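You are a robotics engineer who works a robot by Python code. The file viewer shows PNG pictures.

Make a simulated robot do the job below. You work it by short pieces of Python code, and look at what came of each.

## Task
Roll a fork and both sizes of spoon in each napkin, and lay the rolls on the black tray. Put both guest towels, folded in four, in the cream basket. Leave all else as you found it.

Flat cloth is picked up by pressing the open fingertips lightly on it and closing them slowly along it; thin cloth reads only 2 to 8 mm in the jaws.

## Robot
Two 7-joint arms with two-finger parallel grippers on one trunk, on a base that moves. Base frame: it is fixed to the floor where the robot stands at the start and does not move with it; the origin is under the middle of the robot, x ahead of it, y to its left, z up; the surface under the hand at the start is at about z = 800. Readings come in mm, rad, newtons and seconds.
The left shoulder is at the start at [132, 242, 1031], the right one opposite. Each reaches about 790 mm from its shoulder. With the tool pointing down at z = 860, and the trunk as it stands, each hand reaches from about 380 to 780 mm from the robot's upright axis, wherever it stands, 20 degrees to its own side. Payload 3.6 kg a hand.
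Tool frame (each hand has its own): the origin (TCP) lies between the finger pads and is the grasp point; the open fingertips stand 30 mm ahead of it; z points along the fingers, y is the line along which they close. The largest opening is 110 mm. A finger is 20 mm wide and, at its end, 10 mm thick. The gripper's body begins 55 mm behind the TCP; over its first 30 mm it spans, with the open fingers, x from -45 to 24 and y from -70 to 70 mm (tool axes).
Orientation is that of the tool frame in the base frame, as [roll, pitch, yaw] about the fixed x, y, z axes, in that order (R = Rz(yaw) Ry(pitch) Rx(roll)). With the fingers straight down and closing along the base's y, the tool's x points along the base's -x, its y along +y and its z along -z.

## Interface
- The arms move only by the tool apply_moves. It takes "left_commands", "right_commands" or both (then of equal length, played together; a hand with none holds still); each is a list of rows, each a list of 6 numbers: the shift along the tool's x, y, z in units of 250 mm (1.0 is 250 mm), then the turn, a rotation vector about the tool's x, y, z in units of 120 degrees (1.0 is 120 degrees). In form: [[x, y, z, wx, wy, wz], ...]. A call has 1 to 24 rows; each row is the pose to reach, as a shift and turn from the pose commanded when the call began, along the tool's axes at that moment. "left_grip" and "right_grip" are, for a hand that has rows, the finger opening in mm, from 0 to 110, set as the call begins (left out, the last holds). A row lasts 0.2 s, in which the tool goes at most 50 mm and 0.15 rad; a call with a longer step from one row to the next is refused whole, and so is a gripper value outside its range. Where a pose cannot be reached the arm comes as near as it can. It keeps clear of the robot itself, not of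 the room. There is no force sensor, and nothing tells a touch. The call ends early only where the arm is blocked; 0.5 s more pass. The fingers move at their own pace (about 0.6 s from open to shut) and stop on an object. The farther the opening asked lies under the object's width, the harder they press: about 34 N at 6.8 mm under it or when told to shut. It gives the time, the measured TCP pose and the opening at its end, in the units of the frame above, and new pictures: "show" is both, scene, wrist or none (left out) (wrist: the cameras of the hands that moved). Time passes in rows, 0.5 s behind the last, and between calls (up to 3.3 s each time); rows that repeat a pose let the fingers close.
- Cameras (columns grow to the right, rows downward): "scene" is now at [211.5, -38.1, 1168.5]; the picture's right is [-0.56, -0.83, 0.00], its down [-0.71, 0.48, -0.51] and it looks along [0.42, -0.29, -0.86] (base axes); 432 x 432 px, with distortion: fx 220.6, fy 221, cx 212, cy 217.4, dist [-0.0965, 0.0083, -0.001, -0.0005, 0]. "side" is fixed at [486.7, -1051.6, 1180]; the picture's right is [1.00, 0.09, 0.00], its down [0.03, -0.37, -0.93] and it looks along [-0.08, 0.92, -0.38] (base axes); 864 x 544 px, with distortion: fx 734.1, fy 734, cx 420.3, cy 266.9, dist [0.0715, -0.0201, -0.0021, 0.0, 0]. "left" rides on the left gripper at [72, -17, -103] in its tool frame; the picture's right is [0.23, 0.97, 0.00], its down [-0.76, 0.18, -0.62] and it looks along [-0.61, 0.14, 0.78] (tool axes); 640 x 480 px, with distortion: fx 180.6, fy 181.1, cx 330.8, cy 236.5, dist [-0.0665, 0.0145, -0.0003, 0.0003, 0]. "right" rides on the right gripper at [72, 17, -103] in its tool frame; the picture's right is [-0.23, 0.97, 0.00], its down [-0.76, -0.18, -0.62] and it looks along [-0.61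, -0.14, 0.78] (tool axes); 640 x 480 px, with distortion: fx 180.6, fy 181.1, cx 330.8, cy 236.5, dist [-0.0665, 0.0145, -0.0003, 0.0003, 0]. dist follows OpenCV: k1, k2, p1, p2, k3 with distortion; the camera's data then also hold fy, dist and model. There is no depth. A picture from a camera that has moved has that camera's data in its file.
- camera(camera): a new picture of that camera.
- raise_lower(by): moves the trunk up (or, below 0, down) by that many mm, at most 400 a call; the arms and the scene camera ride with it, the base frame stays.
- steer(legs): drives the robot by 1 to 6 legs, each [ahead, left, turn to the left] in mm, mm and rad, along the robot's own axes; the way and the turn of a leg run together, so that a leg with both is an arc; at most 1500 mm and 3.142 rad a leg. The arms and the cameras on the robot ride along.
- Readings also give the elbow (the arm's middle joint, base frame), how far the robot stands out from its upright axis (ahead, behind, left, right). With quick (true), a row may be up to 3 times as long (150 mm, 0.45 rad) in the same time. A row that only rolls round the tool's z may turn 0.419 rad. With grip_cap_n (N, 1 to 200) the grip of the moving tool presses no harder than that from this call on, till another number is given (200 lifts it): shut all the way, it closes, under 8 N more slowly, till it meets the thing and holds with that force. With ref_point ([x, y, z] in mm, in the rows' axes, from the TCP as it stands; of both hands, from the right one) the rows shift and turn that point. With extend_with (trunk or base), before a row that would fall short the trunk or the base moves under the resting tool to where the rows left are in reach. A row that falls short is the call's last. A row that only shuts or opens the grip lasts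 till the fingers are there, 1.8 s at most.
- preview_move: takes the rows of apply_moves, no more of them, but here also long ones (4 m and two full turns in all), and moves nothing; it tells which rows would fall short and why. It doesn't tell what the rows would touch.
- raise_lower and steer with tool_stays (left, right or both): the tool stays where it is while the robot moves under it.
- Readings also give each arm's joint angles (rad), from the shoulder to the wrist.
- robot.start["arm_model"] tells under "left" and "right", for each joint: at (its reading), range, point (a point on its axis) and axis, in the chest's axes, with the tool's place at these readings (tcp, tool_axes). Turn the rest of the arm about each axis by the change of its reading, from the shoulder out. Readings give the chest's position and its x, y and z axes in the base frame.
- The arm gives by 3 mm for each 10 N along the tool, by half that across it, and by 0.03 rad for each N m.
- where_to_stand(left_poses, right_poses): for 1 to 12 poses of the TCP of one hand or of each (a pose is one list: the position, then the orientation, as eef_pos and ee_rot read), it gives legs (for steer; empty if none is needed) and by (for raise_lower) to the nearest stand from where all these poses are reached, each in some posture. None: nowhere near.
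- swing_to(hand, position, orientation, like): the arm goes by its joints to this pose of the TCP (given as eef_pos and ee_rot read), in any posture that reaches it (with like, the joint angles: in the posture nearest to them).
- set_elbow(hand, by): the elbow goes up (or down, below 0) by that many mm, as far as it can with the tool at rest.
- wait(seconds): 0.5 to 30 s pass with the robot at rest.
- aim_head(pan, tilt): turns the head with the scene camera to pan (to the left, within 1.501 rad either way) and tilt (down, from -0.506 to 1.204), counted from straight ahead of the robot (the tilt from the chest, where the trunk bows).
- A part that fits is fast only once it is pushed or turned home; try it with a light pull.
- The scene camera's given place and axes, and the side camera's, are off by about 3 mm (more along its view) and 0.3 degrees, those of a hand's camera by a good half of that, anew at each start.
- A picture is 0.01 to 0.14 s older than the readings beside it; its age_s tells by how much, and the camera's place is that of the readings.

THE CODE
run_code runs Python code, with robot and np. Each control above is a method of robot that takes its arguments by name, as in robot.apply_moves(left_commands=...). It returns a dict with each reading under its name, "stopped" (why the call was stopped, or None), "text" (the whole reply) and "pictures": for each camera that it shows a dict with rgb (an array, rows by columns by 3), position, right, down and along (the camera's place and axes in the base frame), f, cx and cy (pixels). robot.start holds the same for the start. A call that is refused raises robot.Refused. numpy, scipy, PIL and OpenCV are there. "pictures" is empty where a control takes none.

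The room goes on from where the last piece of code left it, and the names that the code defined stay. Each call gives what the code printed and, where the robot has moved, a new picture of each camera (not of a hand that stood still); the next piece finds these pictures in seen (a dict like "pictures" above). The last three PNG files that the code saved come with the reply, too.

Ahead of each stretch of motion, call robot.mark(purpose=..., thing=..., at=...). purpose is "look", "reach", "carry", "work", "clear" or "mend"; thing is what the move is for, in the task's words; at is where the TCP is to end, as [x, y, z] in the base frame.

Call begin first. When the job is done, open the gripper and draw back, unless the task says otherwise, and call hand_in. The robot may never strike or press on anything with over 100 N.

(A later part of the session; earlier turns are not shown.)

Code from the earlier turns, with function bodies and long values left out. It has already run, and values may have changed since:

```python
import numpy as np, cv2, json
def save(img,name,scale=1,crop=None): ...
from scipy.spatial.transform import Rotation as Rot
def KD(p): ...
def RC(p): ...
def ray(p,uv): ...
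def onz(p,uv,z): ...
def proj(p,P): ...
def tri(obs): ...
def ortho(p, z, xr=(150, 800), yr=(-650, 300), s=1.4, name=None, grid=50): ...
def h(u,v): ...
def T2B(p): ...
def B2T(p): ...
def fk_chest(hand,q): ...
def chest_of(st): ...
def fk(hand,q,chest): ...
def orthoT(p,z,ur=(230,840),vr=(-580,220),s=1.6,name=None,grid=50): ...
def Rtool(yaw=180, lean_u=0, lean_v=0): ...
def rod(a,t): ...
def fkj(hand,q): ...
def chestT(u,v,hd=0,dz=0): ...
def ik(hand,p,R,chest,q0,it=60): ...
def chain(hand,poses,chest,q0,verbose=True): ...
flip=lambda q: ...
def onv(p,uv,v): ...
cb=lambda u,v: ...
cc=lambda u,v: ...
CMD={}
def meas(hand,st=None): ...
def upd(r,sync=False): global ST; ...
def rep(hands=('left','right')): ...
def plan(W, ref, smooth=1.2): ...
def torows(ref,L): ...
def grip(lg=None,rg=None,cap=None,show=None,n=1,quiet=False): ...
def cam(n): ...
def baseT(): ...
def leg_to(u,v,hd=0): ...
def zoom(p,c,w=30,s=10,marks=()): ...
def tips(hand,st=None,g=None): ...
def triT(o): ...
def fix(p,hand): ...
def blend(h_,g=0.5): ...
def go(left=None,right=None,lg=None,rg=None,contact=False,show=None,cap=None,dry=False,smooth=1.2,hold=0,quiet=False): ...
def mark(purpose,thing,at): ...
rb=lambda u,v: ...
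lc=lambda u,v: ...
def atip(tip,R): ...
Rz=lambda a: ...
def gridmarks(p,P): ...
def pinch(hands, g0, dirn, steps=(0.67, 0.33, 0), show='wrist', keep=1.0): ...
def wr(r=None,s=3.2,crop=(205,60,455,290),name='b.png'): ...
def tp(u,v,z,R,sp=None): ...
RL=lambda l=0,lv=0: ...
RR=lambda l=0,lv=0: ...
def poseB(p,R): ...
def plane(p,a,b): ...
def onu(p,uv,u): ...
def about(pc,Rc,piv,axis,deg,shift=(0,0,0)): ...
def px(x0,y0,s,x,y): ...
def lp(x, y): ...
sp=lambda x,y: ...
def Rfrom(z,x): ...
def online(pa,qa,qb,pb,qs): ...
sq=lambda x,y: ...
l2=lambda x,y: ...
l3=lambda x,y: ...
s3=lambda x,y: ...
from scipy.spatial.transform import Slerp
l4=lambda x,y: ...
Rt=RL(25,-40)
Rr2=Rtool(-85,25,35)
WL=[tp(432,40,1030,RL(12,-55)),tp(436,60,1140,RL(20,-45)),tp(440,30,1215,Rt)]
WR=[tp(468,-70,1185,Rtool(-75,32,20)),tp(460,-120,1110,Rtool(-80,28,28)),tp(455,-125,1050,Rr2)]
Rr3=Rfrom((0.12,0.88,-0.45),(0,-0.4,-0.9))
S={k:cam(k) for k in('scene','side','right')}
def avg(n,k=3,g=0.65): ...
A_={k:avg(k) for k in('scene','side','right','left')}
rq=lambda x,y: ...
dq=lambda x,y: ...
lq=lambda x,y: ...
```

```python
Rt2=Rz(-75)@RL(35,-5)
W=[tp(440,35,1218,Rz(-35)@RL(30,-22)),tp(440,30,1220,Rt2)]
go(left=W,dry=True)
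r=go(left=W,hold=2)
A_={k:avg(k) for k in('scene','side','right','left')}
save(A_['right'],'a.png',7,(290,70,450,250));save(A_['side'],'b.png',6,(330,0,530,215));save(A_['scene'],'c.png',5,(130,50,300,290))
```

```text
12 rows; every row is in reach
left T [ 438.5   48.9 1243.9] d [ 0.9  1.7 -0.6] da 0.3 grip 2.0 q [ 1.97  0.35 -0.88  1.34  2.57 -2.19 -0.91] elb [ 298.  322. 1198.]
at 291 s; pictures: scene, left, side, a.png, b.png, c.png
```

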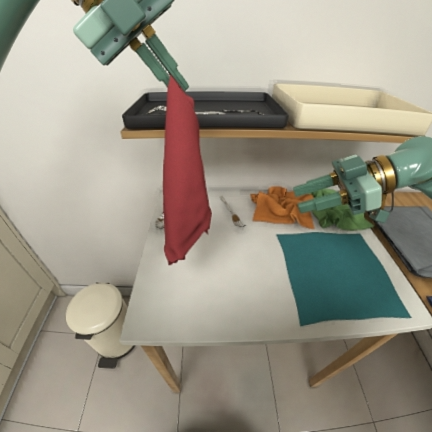

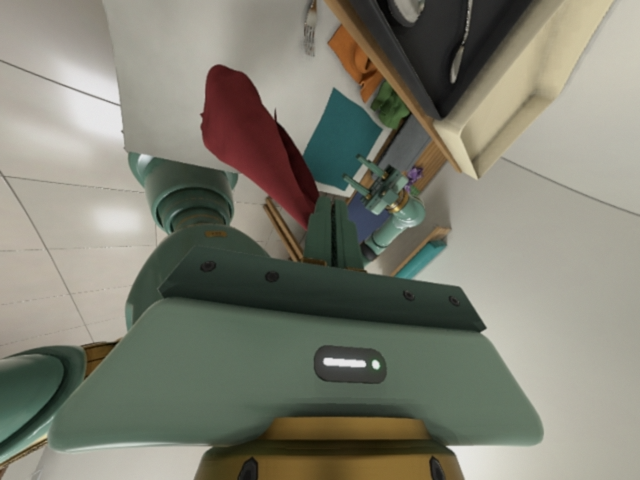

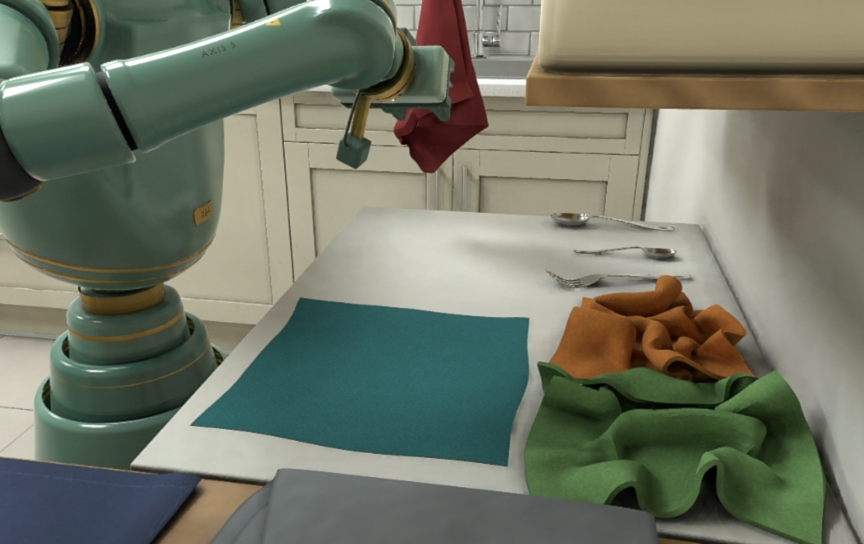

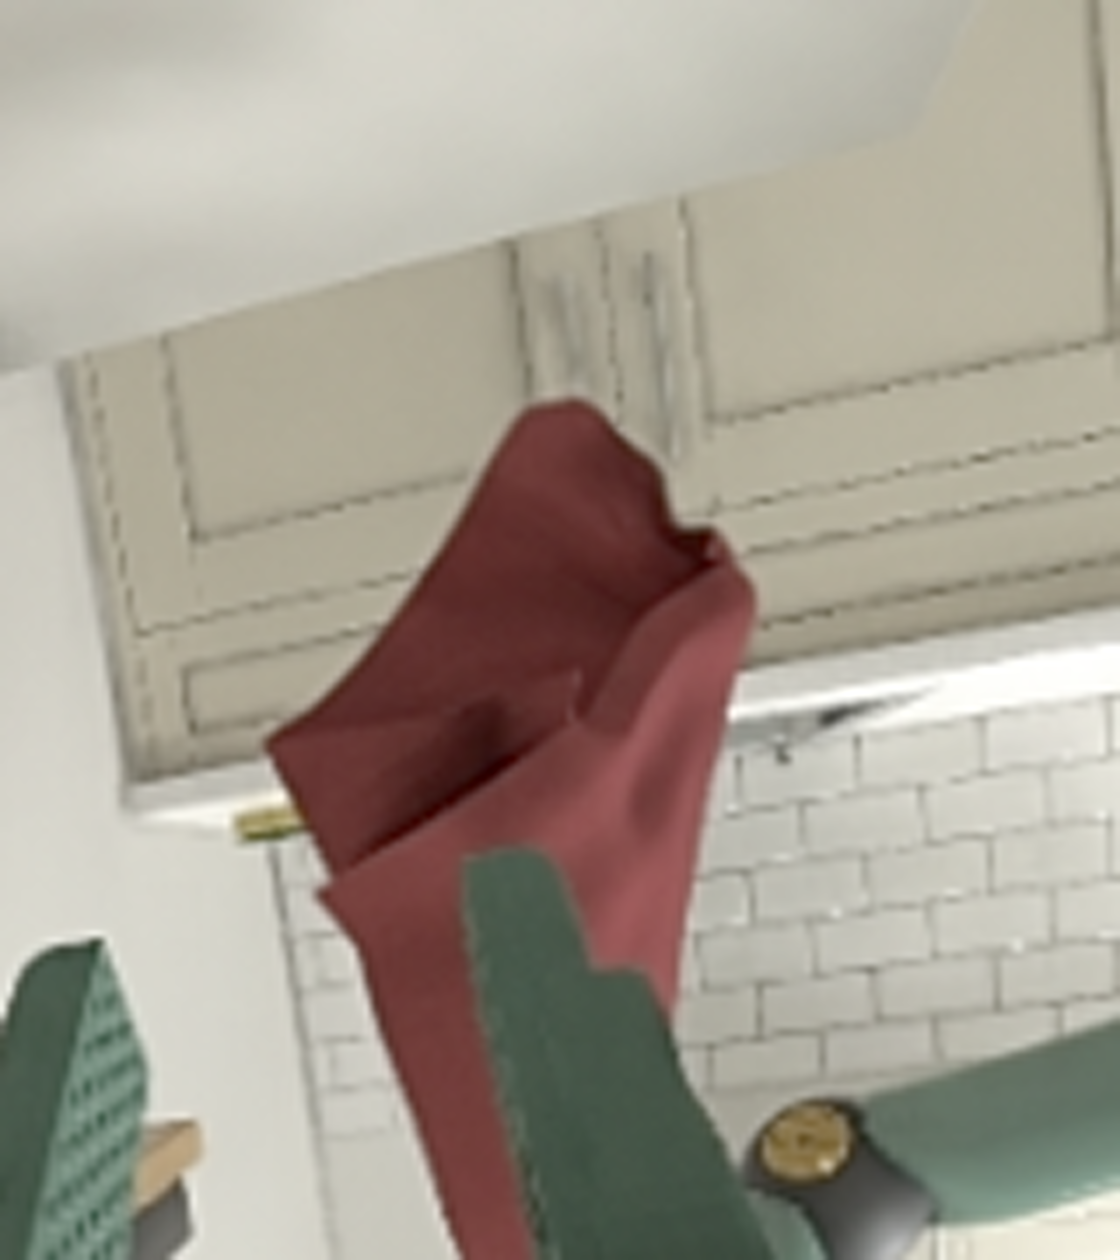

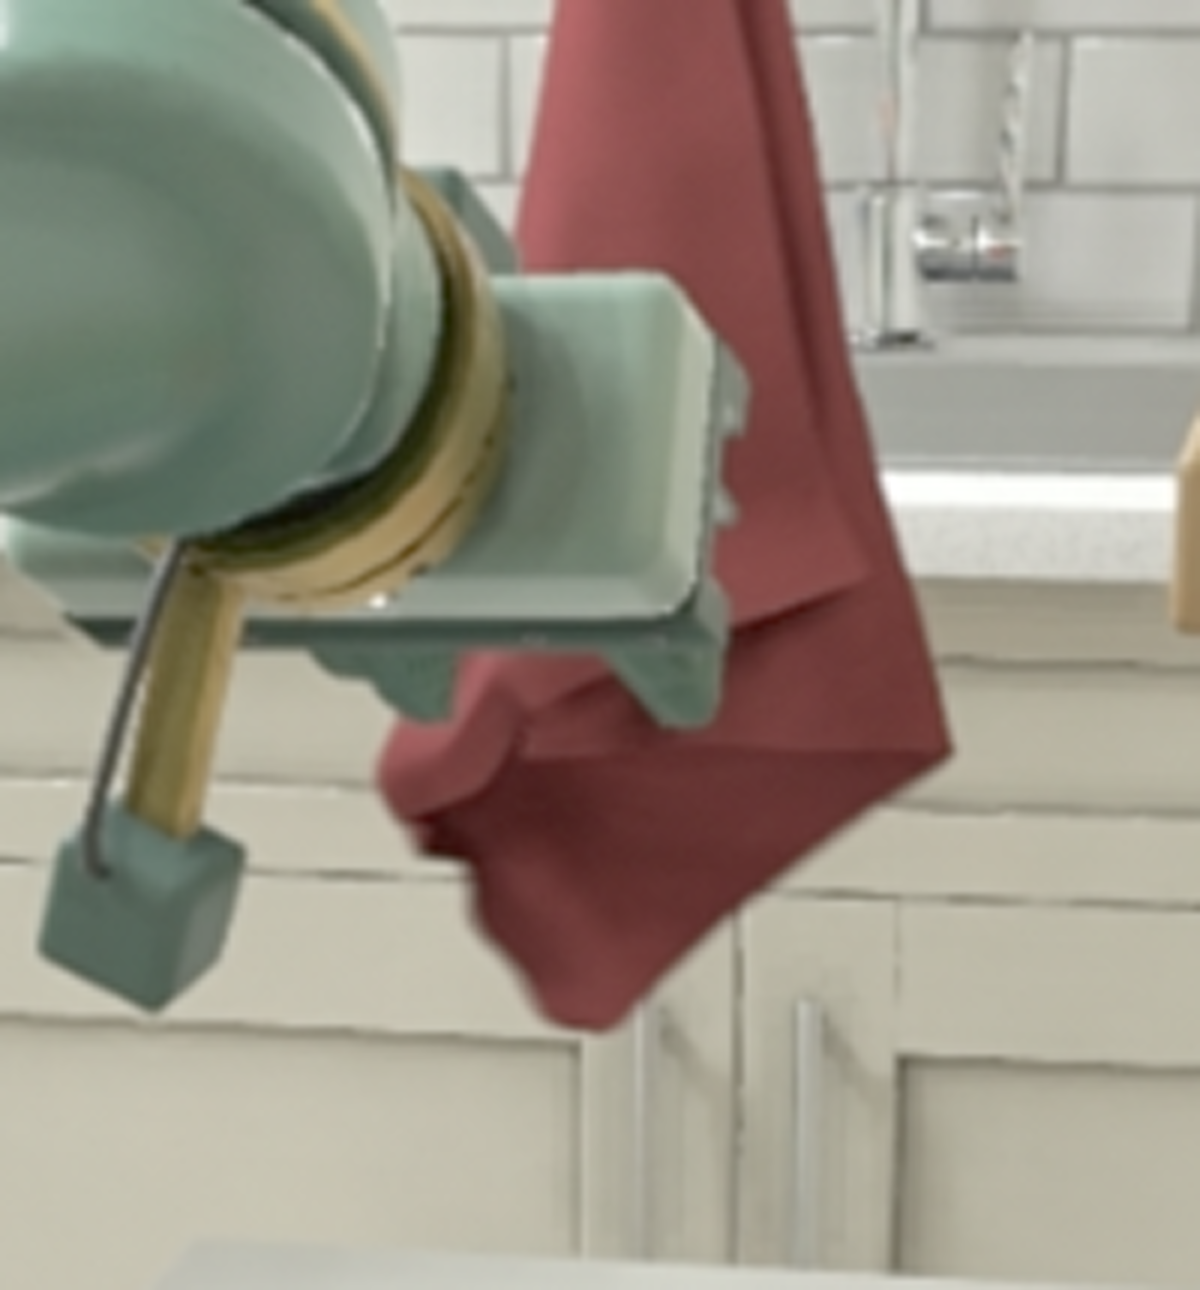

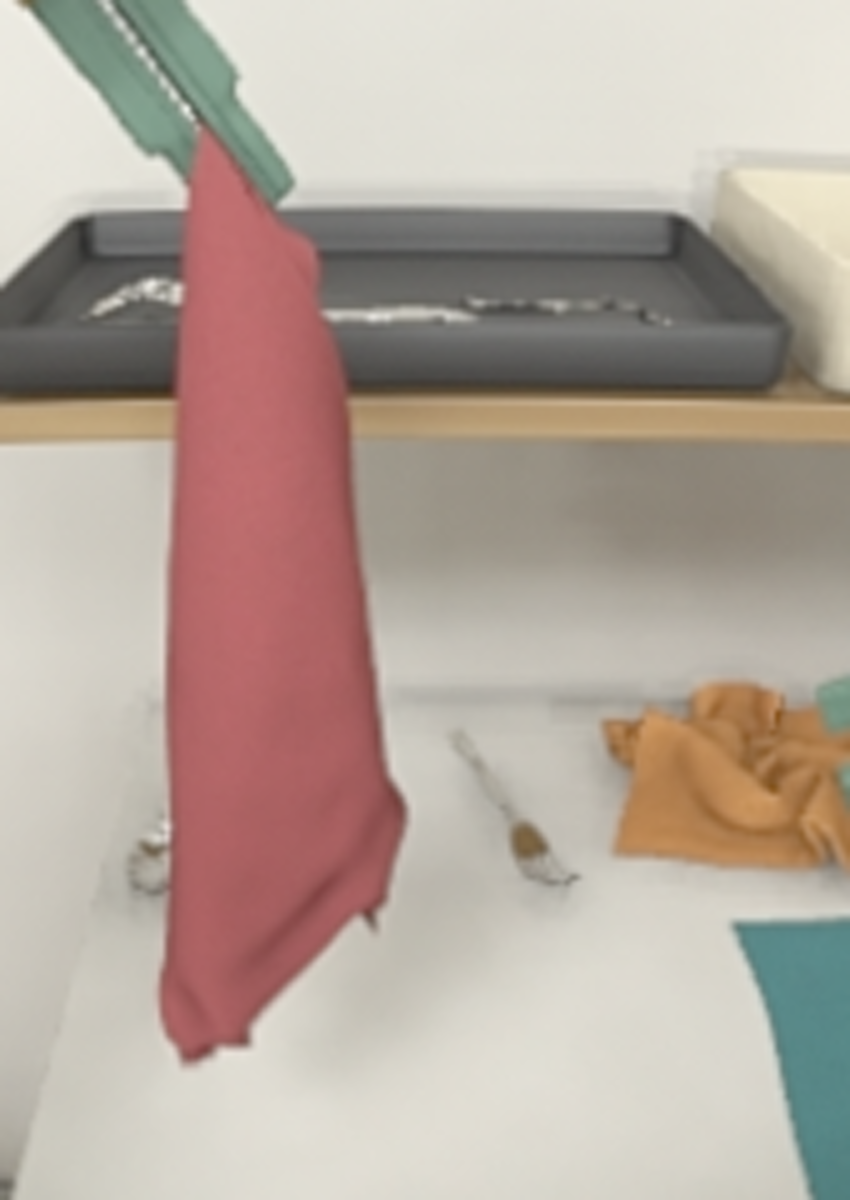

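```python
save(A_['left'],'a.png',7,(185,50,340,240))
rq=lambda x,y:px(290,70,7,x,y);dq=lambda x,y:px(330,0,6,x,y);sq=lambda x,y:px(130,50,5,x,y)
for nm,a,b in[('corner',(318,893),(868,575)),('fold',(265,745),(955,750)),('inner',(578,672),(520,755)),('bot',(560,400),(585,1030))]:
    X,e=triT([(A_['right'],rq(*a)),(A_['side'],dq(*b))]);print(nm,X,e,'left px',((proj(A_['left'],T2B(X))-[185,50])*7).round(),'scene',((proj(A_['scene'],T2B(X))-[130,50])*5).round())
```

```text
corner [ 474.    14.2 1020. ] [0.9, 0.9] left px [639. 409.] scene [366. 725.]
fold [491.2  55.6 973.9] [1.5, 1.5] left px [397. 160.] scene [278. 786.]
inner [400.8 -19.3 982.3] [0.3, 0.3] left px [608. 718.] scene [451. 915.]
bot [394.5  95.4 888.5] [1.0, 1.0] left px [ 50. 455.] scene [ 187. 1075.]
at 291 s; pictures: a.png
```

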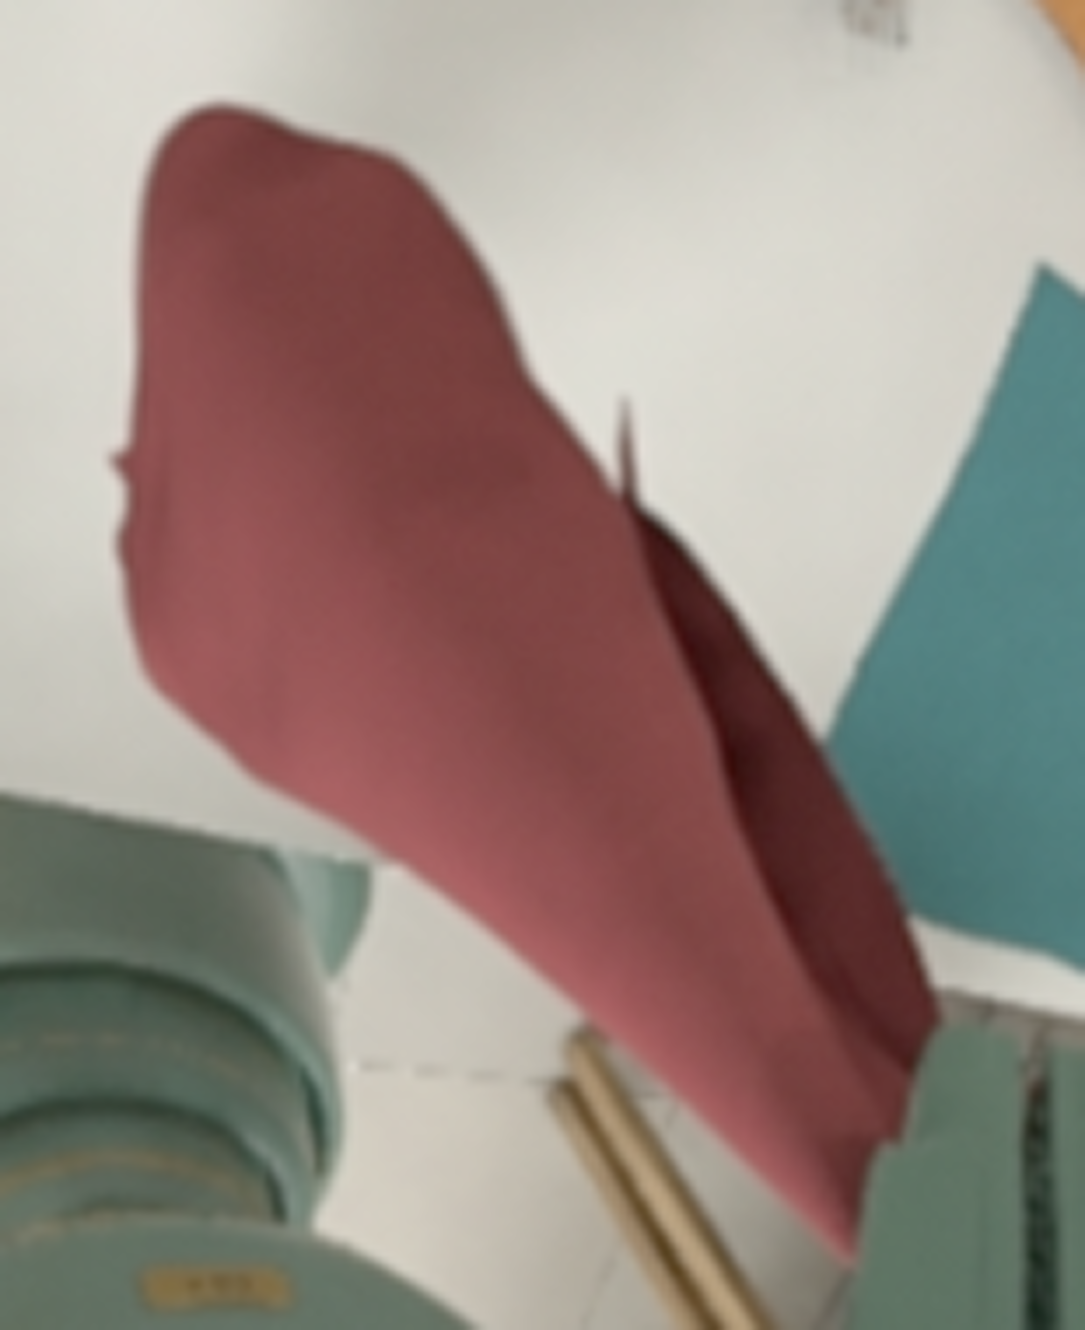

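```python
pc,Rc=CMD['left'];sh=np.array([-95,-30,-55.])
Rg=Rfrom((-0.52,0.74,-0.42),(0.2,-0.3,-0.9));C0=np.array([474,16,1020.])+sh
WL=[(pc+sh*0.5,Rc,22),(pc+sh,Rc,22)]
Rm=Slerp([0,1],Rot.from_matrix([CMD['right'][1],Rg]))(0.5).as_matrix()
WR=[tp(428,-125,1005,Rm),(atip(C0-Rg[:,2]*60,Rg),Rg)]
print(WR[-1][0]-190*Rg[:,2],atip(C0+Rg[:,2]*18,Rg)-190*Rg[:,2])
go(left=WL,right=WR,dry=True)
go(left=WL+[WL[-1]],right=WR+[(atip(C0+Rg[:,2]*18,Rg),Rg)],dry=True);
```

```text
[ 525.00940029 -221.7826081  1082.93066946] [ 484.33535306 -163.90031013 1050.0785544 ]
7 rows; every row is in reach
9 rows; every row is in reach
at 292 s; pictures: scene, side
```

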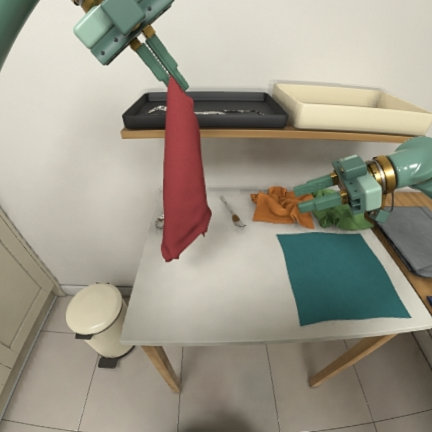

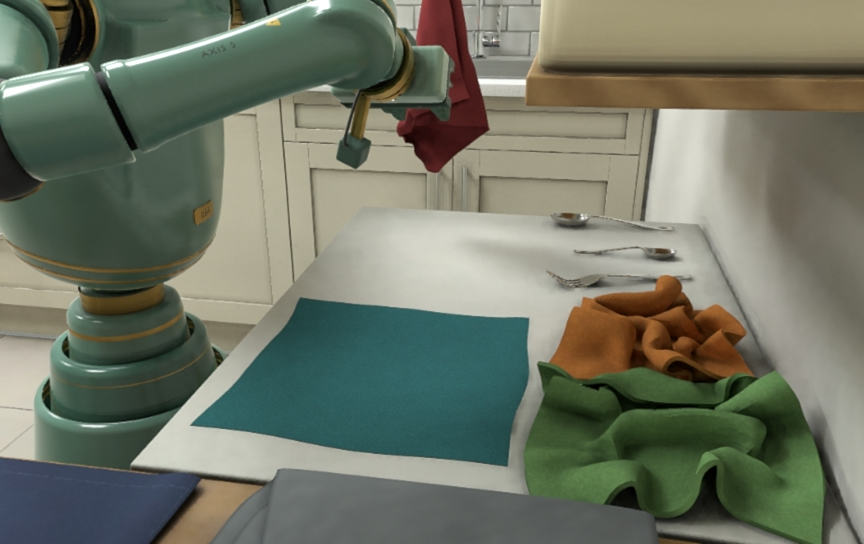

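```python
sh=np.array([-120,-30,-60.]);C0=np.array([474,16,1020.])+sh
WL=[(pc+sh*0.6,Rc,24),(pc+sh,Rc,24)]
WR=[tp(405,-130,1000,Rm),(atip(C0-Rg[:,2]*45,Rg),Rg)]
go(left=WL,right=WR,dry=True)
mark('mend','red napkin',atip(C0,Rg))
r=go(left=WL,right=WR,rg=30,hold=2)
A_={k:avg(k) for k in('scene','side','right','left')}
save(A_['right'],'a.png',6,(240,60,460,270));save(A_['left'],'b.png',6,(185,50,380,240));save(A_['scene'],'c.png',4,(100,80,350,360))
```

```text
8 rows; every row is in reach
left T [ 316.9   20.6 1184.9] d [-0.7  3.4  0.4] da 0.3 grip 2.0 q [ 1.86  0.46 -0.9   1.95  2.46 -1.93 -0.62] elb [ 293.  360. 1166.]
right T [392.3 -68.9 991.6] d [-0.9  0.7  0. ] da 0.1 grip 29.7 q [ 1.42  0.56 -1.16  1.42 -1.36  1.82  1.22] elb [ 267. -388. 1036.]
at 295 s; pictures: scene, right, left, side, a.png, b.png, c.png
```

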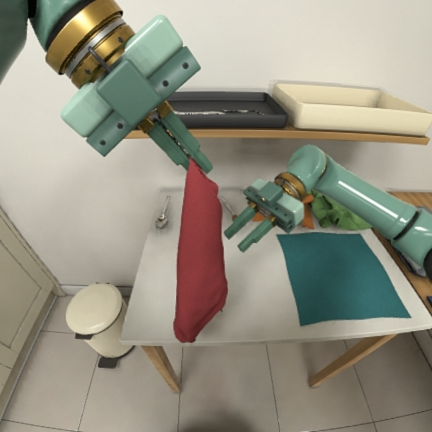

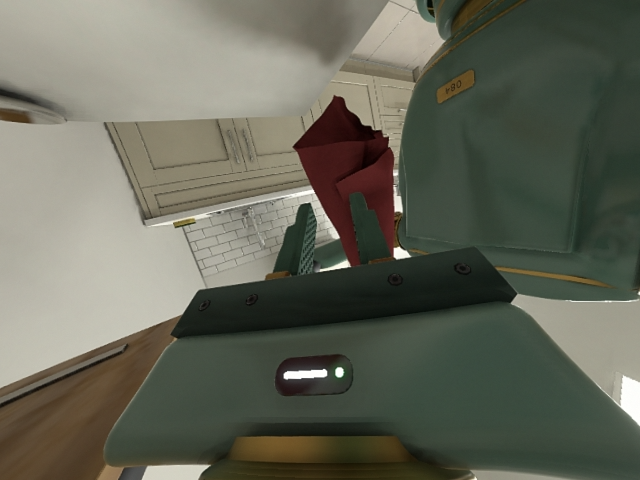

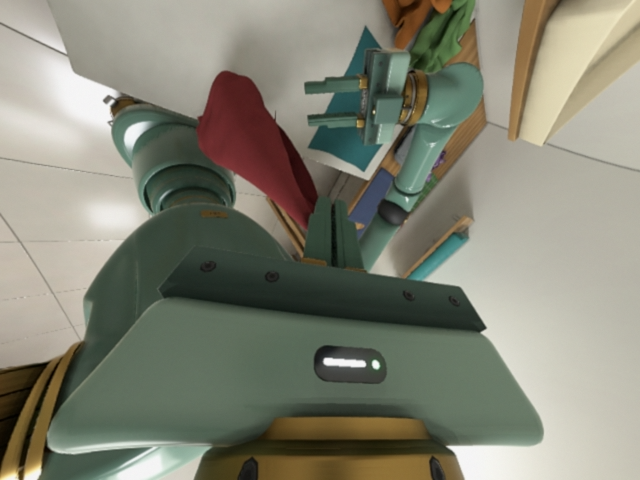

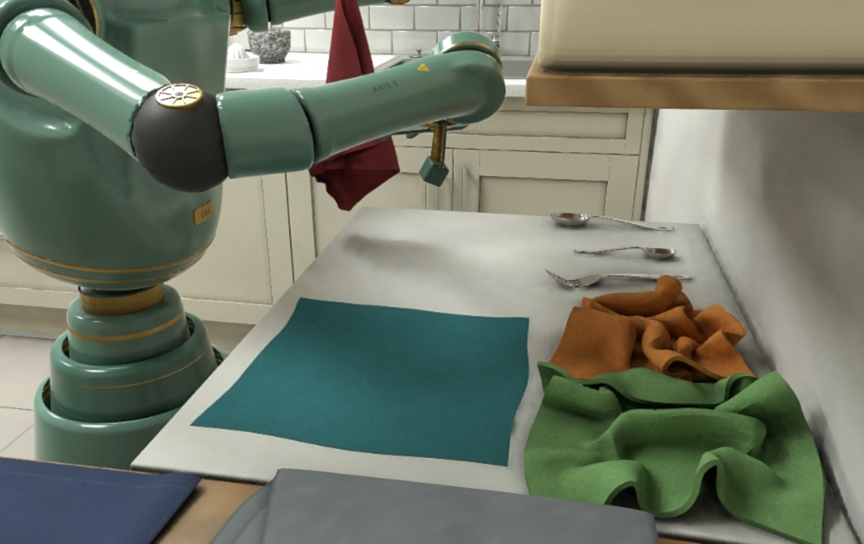

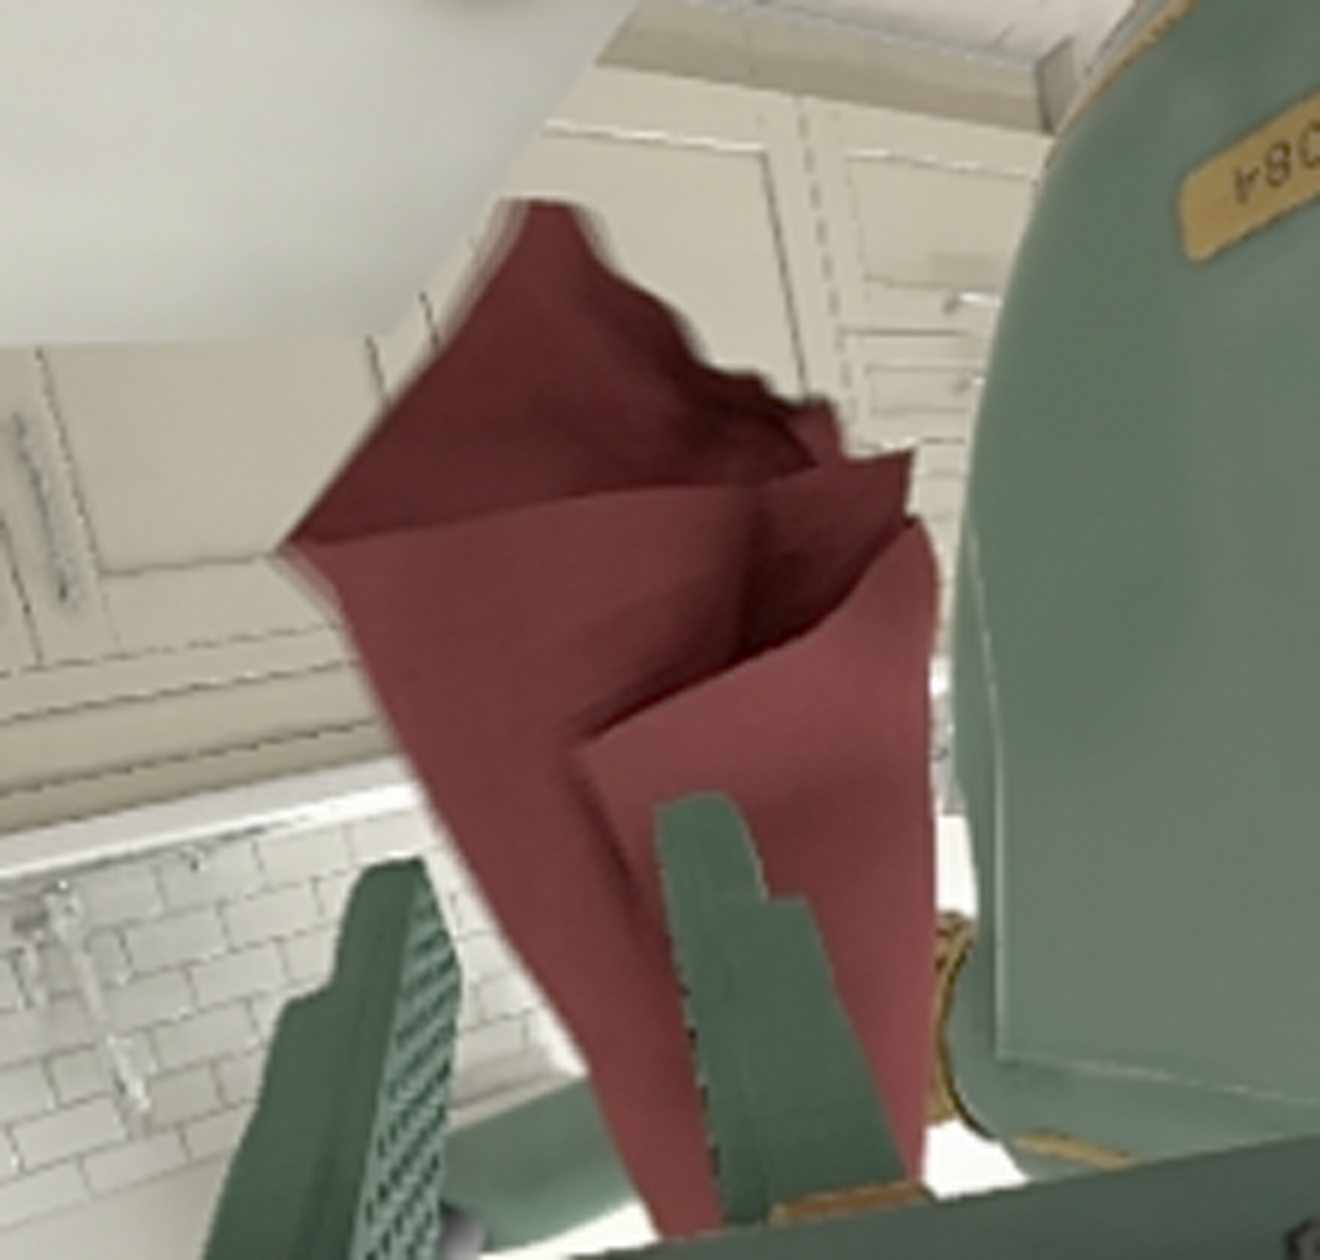

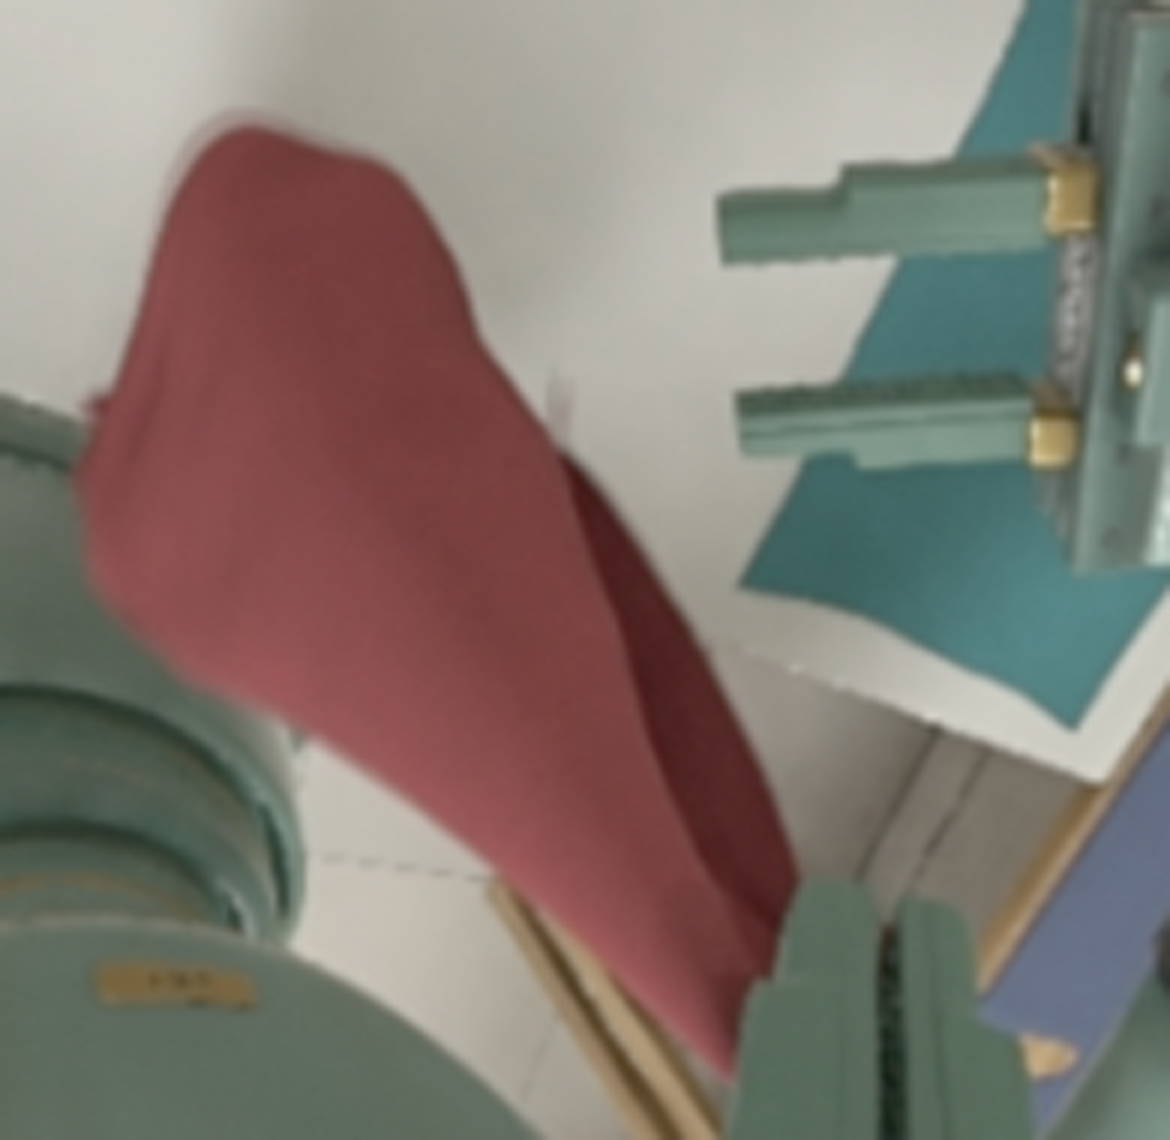

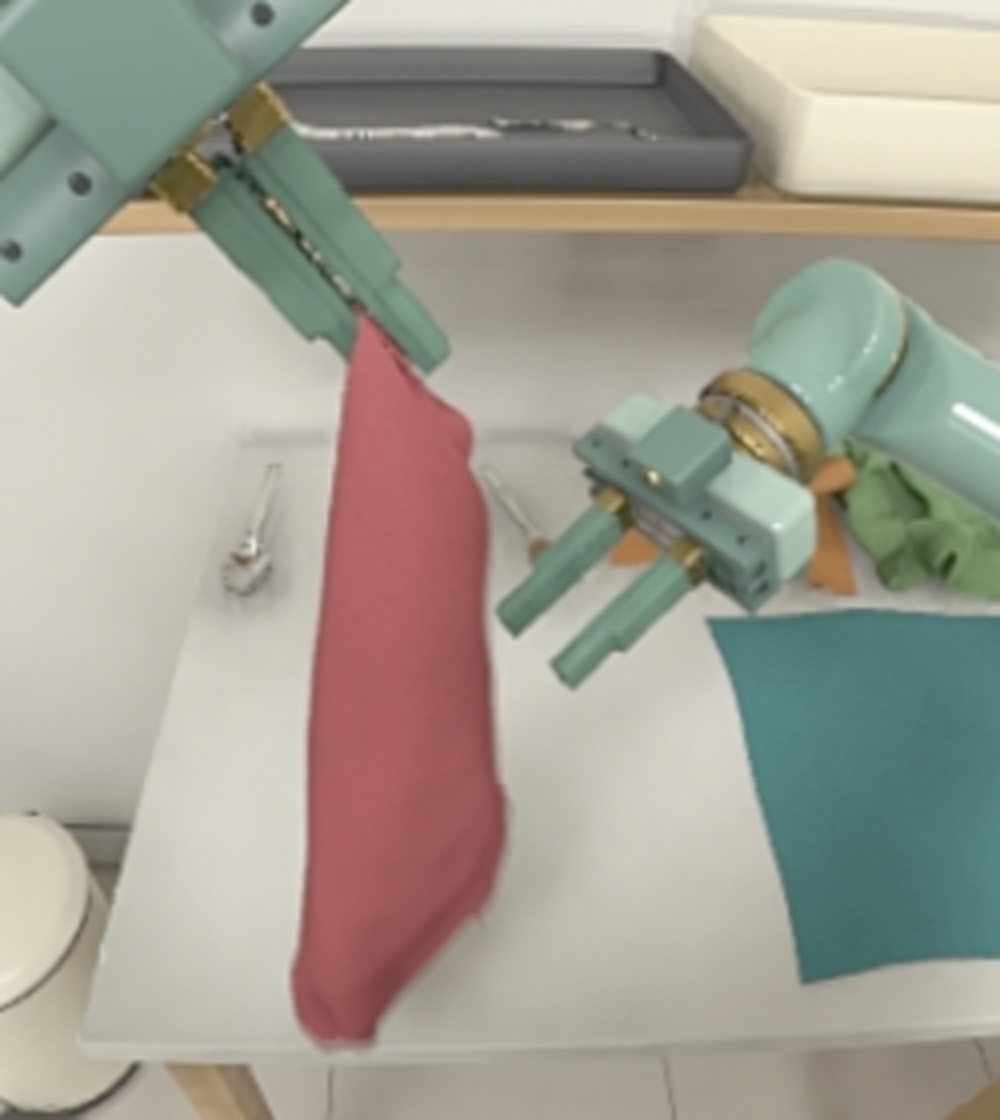

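```python
for h_ in('left','right'):
    m=robot.start['arm_model'][h_]
    js=m['joints'] if 'joints' in m else m
    print(h_,[np.round(j['range'],2).tolist() for j in js] if isinstance(js,list) else js.keys())
pc,Rc=CMD['left'];tl=pc+30*Rc[:,2];print(tl)
for yaw,lu,lv in[(-20,10,-35),(-45,0,-35),(-70,10,-30),(-70,30,-10),(-90,30,-20),(-70,40,0)]:
    R=Rtool(yaw,lu,lv)
    try: print(yaw,lu,lv,end=' ');go(left=[(atip(tl+[60,20,20],R),R)],dry=True)
    except Exception as e: print(e)
```

```text
left dict_keys(['at', 'range', 'point', 'axis', 'slides', 'tcp', 'tool_axes'])
right dict_keys(['at', 'range', 'point', 'axis', 'slides', 'tcp', 'tool_axes'])
[ 3.20000000e+02 -3.55271368e-15  1.16000000e+03]
-20 10 -35 6 rows; every row is in reach
-45 0 -35 9 rows; every row is in reach
-70 10 -30 13 rows; every row is in reach
-70 30 -10 14 rows; every row is in reach
-90 30 -20 16 rows; every row is in reach
-70 40 0 15 rows; every row is in reach
at 297 s; pictures: scene, side
```

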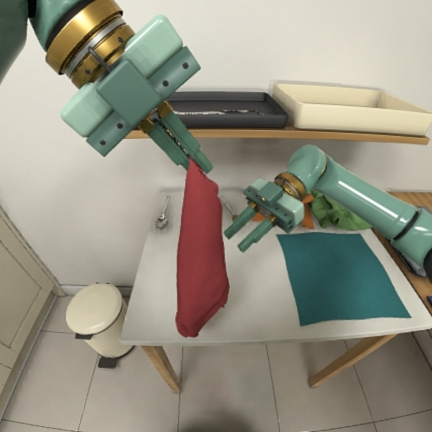

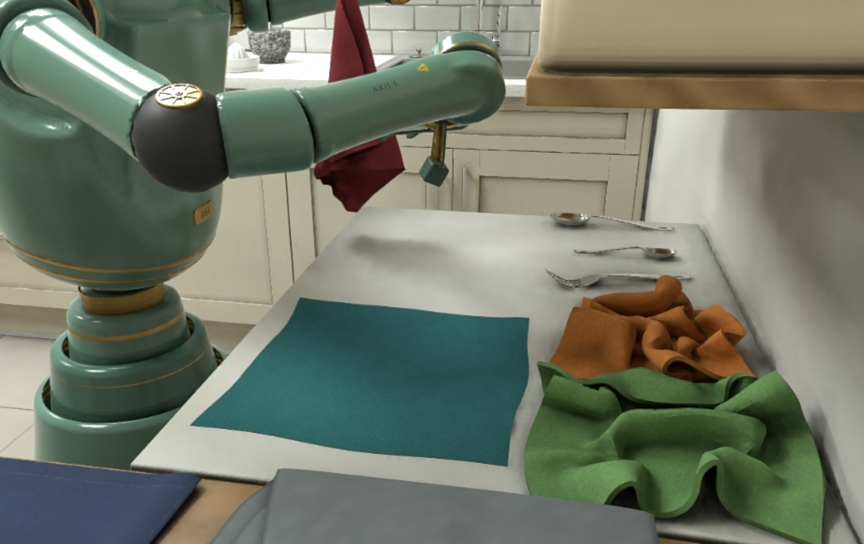

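```python
W=[tp(350,20,1160,Rtool(-35,8,-22),20),tp(385,35,1160,Rtool(-85,4,-8),20)]
r=go(left=W,hold=3)
A_={k:avg(k,1) for k in('scene','side','right','left')}
save(A_['right'],'a.png',6,(240,60,460,270));save(A_['left'],'b.png',4,(160,20,480,260));save(A_['scene'],'c.png',4,(100,80,350,360))
```

```text
left T [ 384.7   40.  1188.4] d [ 1.8  0.8 -1.2] da 0.2 grip 2.0 q [ 2.13  0.3  -1.21  1.5   2.79 -2.41 -2.37] elb [ 290.  307. 1240.]
at 301 s; pictures: scene, left, side, a.png, b.png, c.png
```

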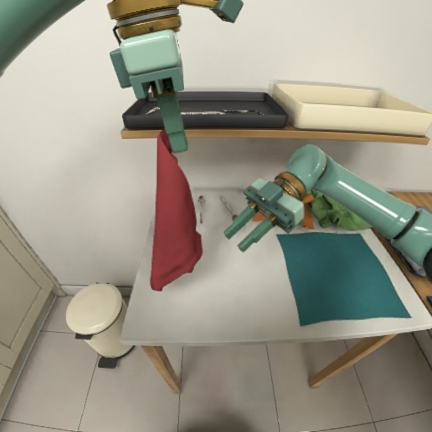

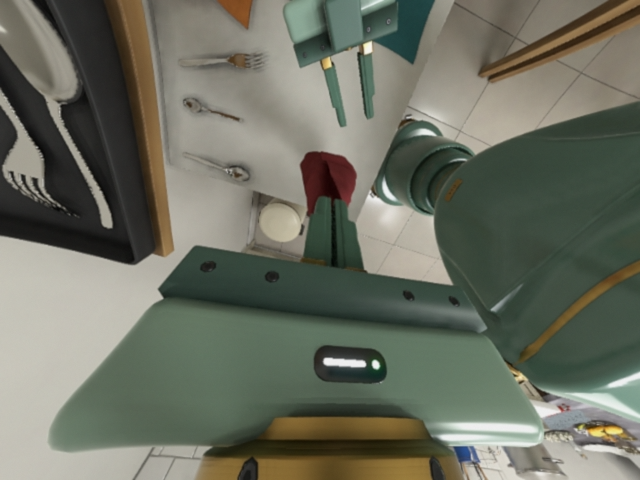

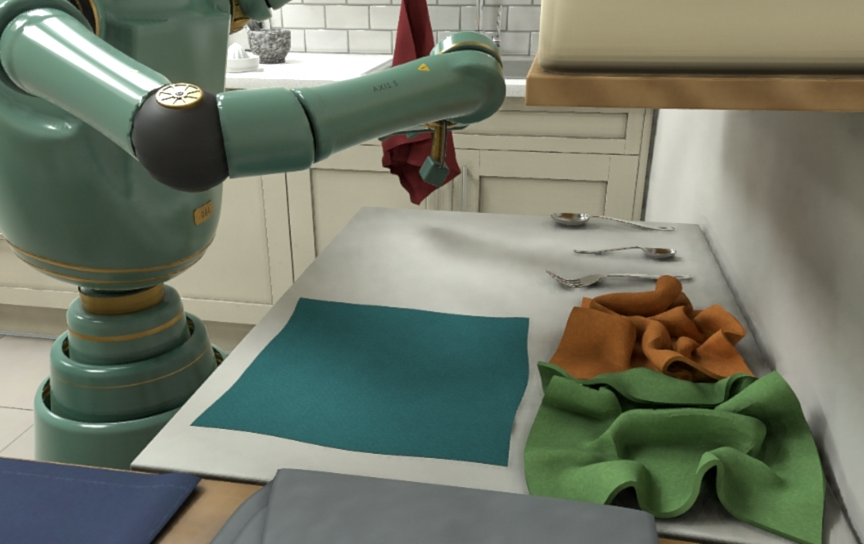

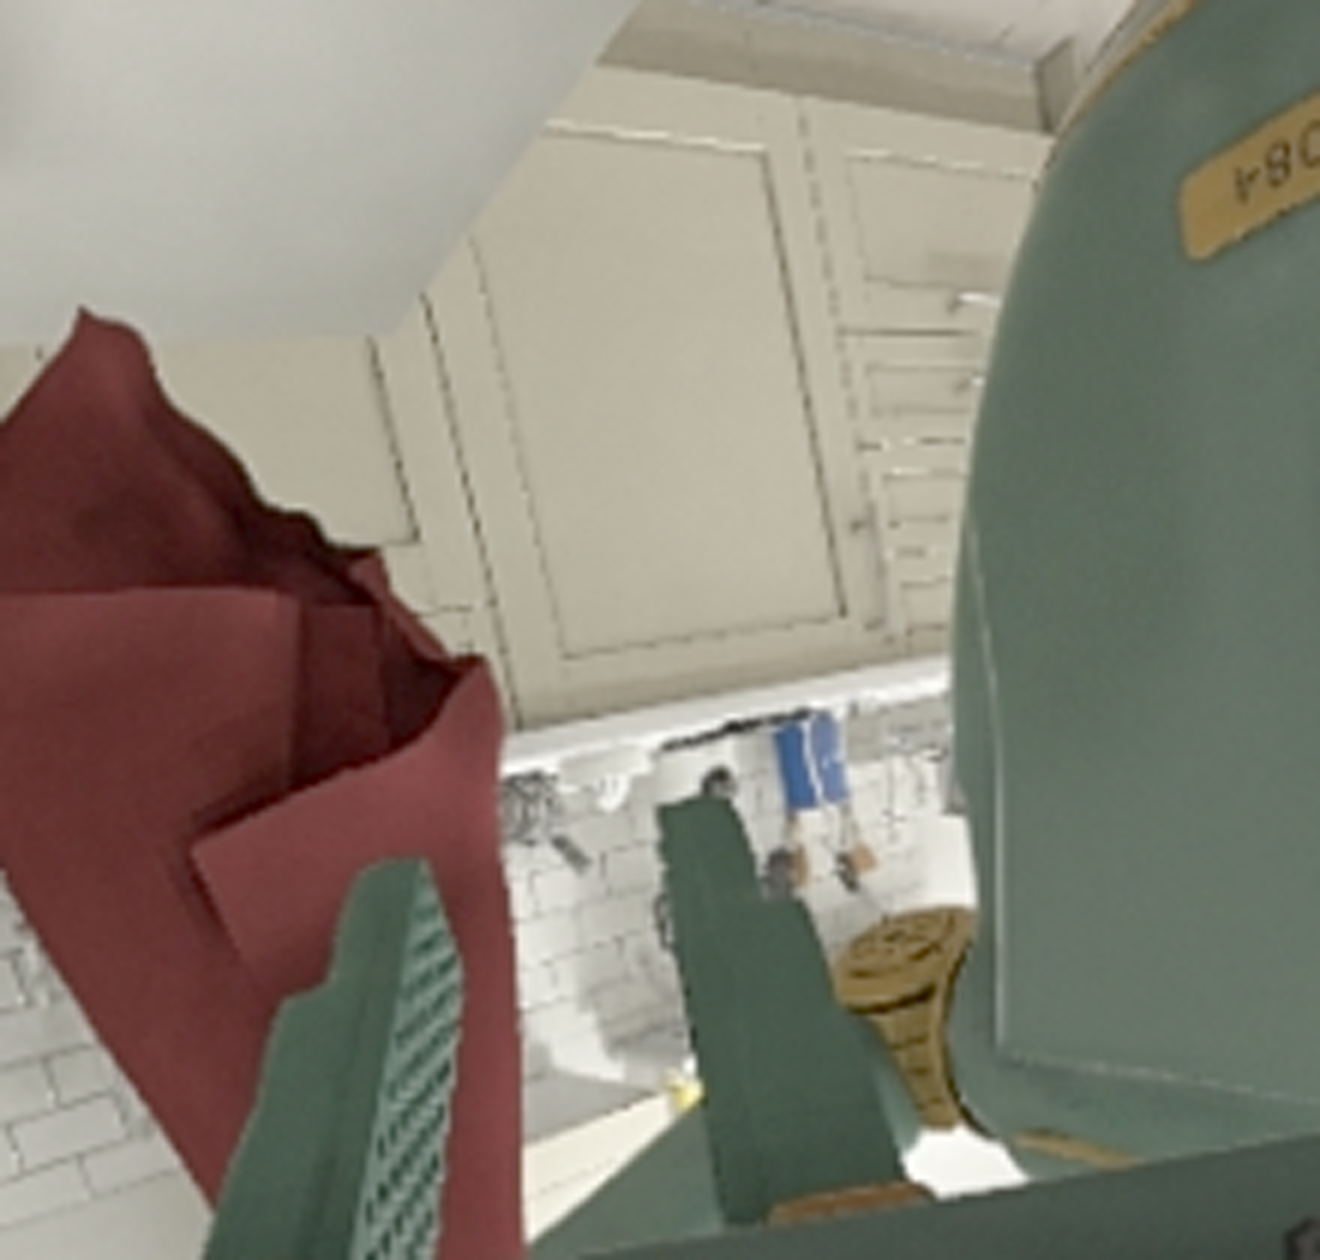

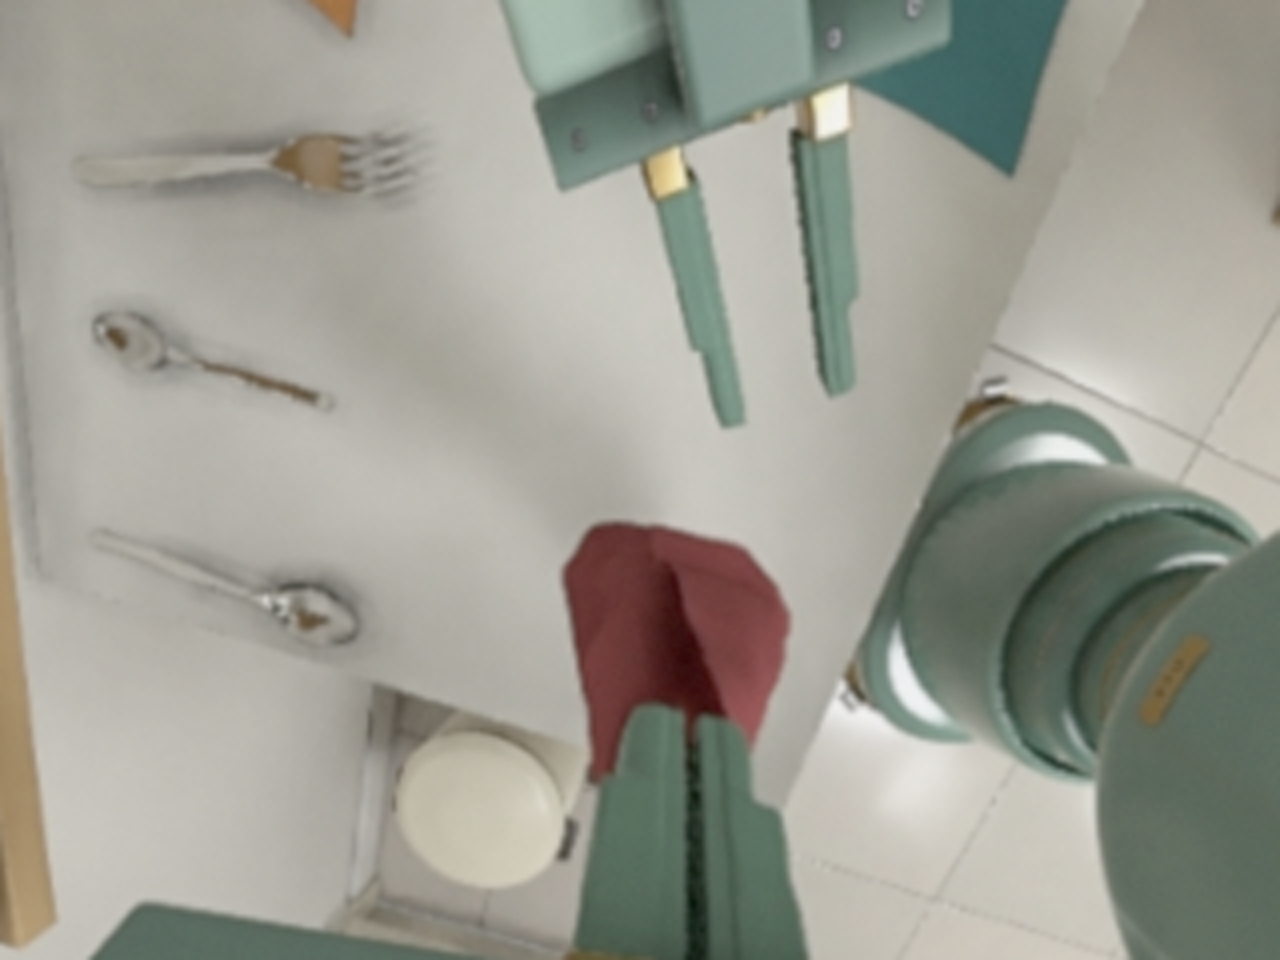

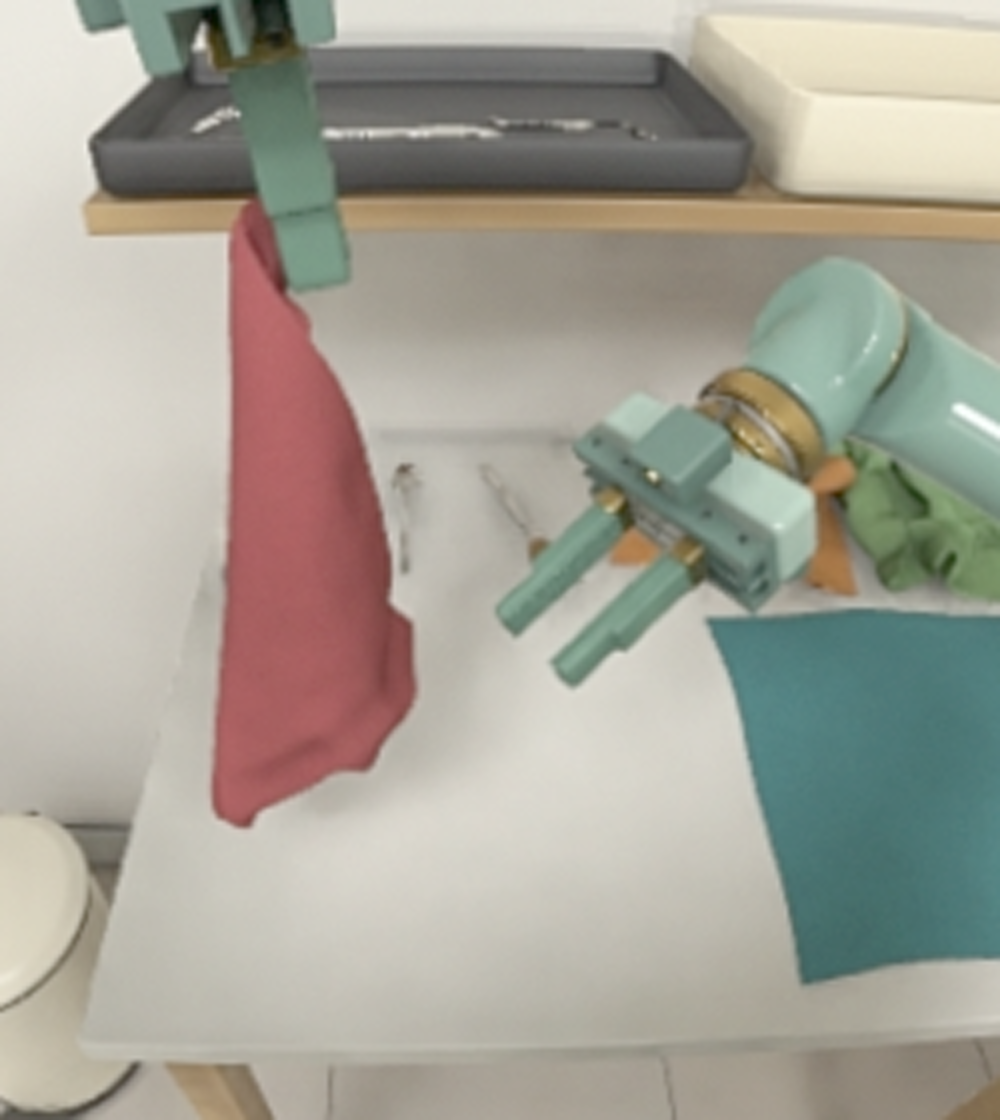

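```python
A_={k:avg(k,1) for k in('scene','side','right','left')}
save(A_['right'],'a.png',8,(200,90,350,250));save(A_['left'],'b.png',14,(290,135,370,225));save(A_['scene'],'c.png',10,(140,200,220,300))
```

```text
at 305 s; pictures: a.png, b.png, c.png
```

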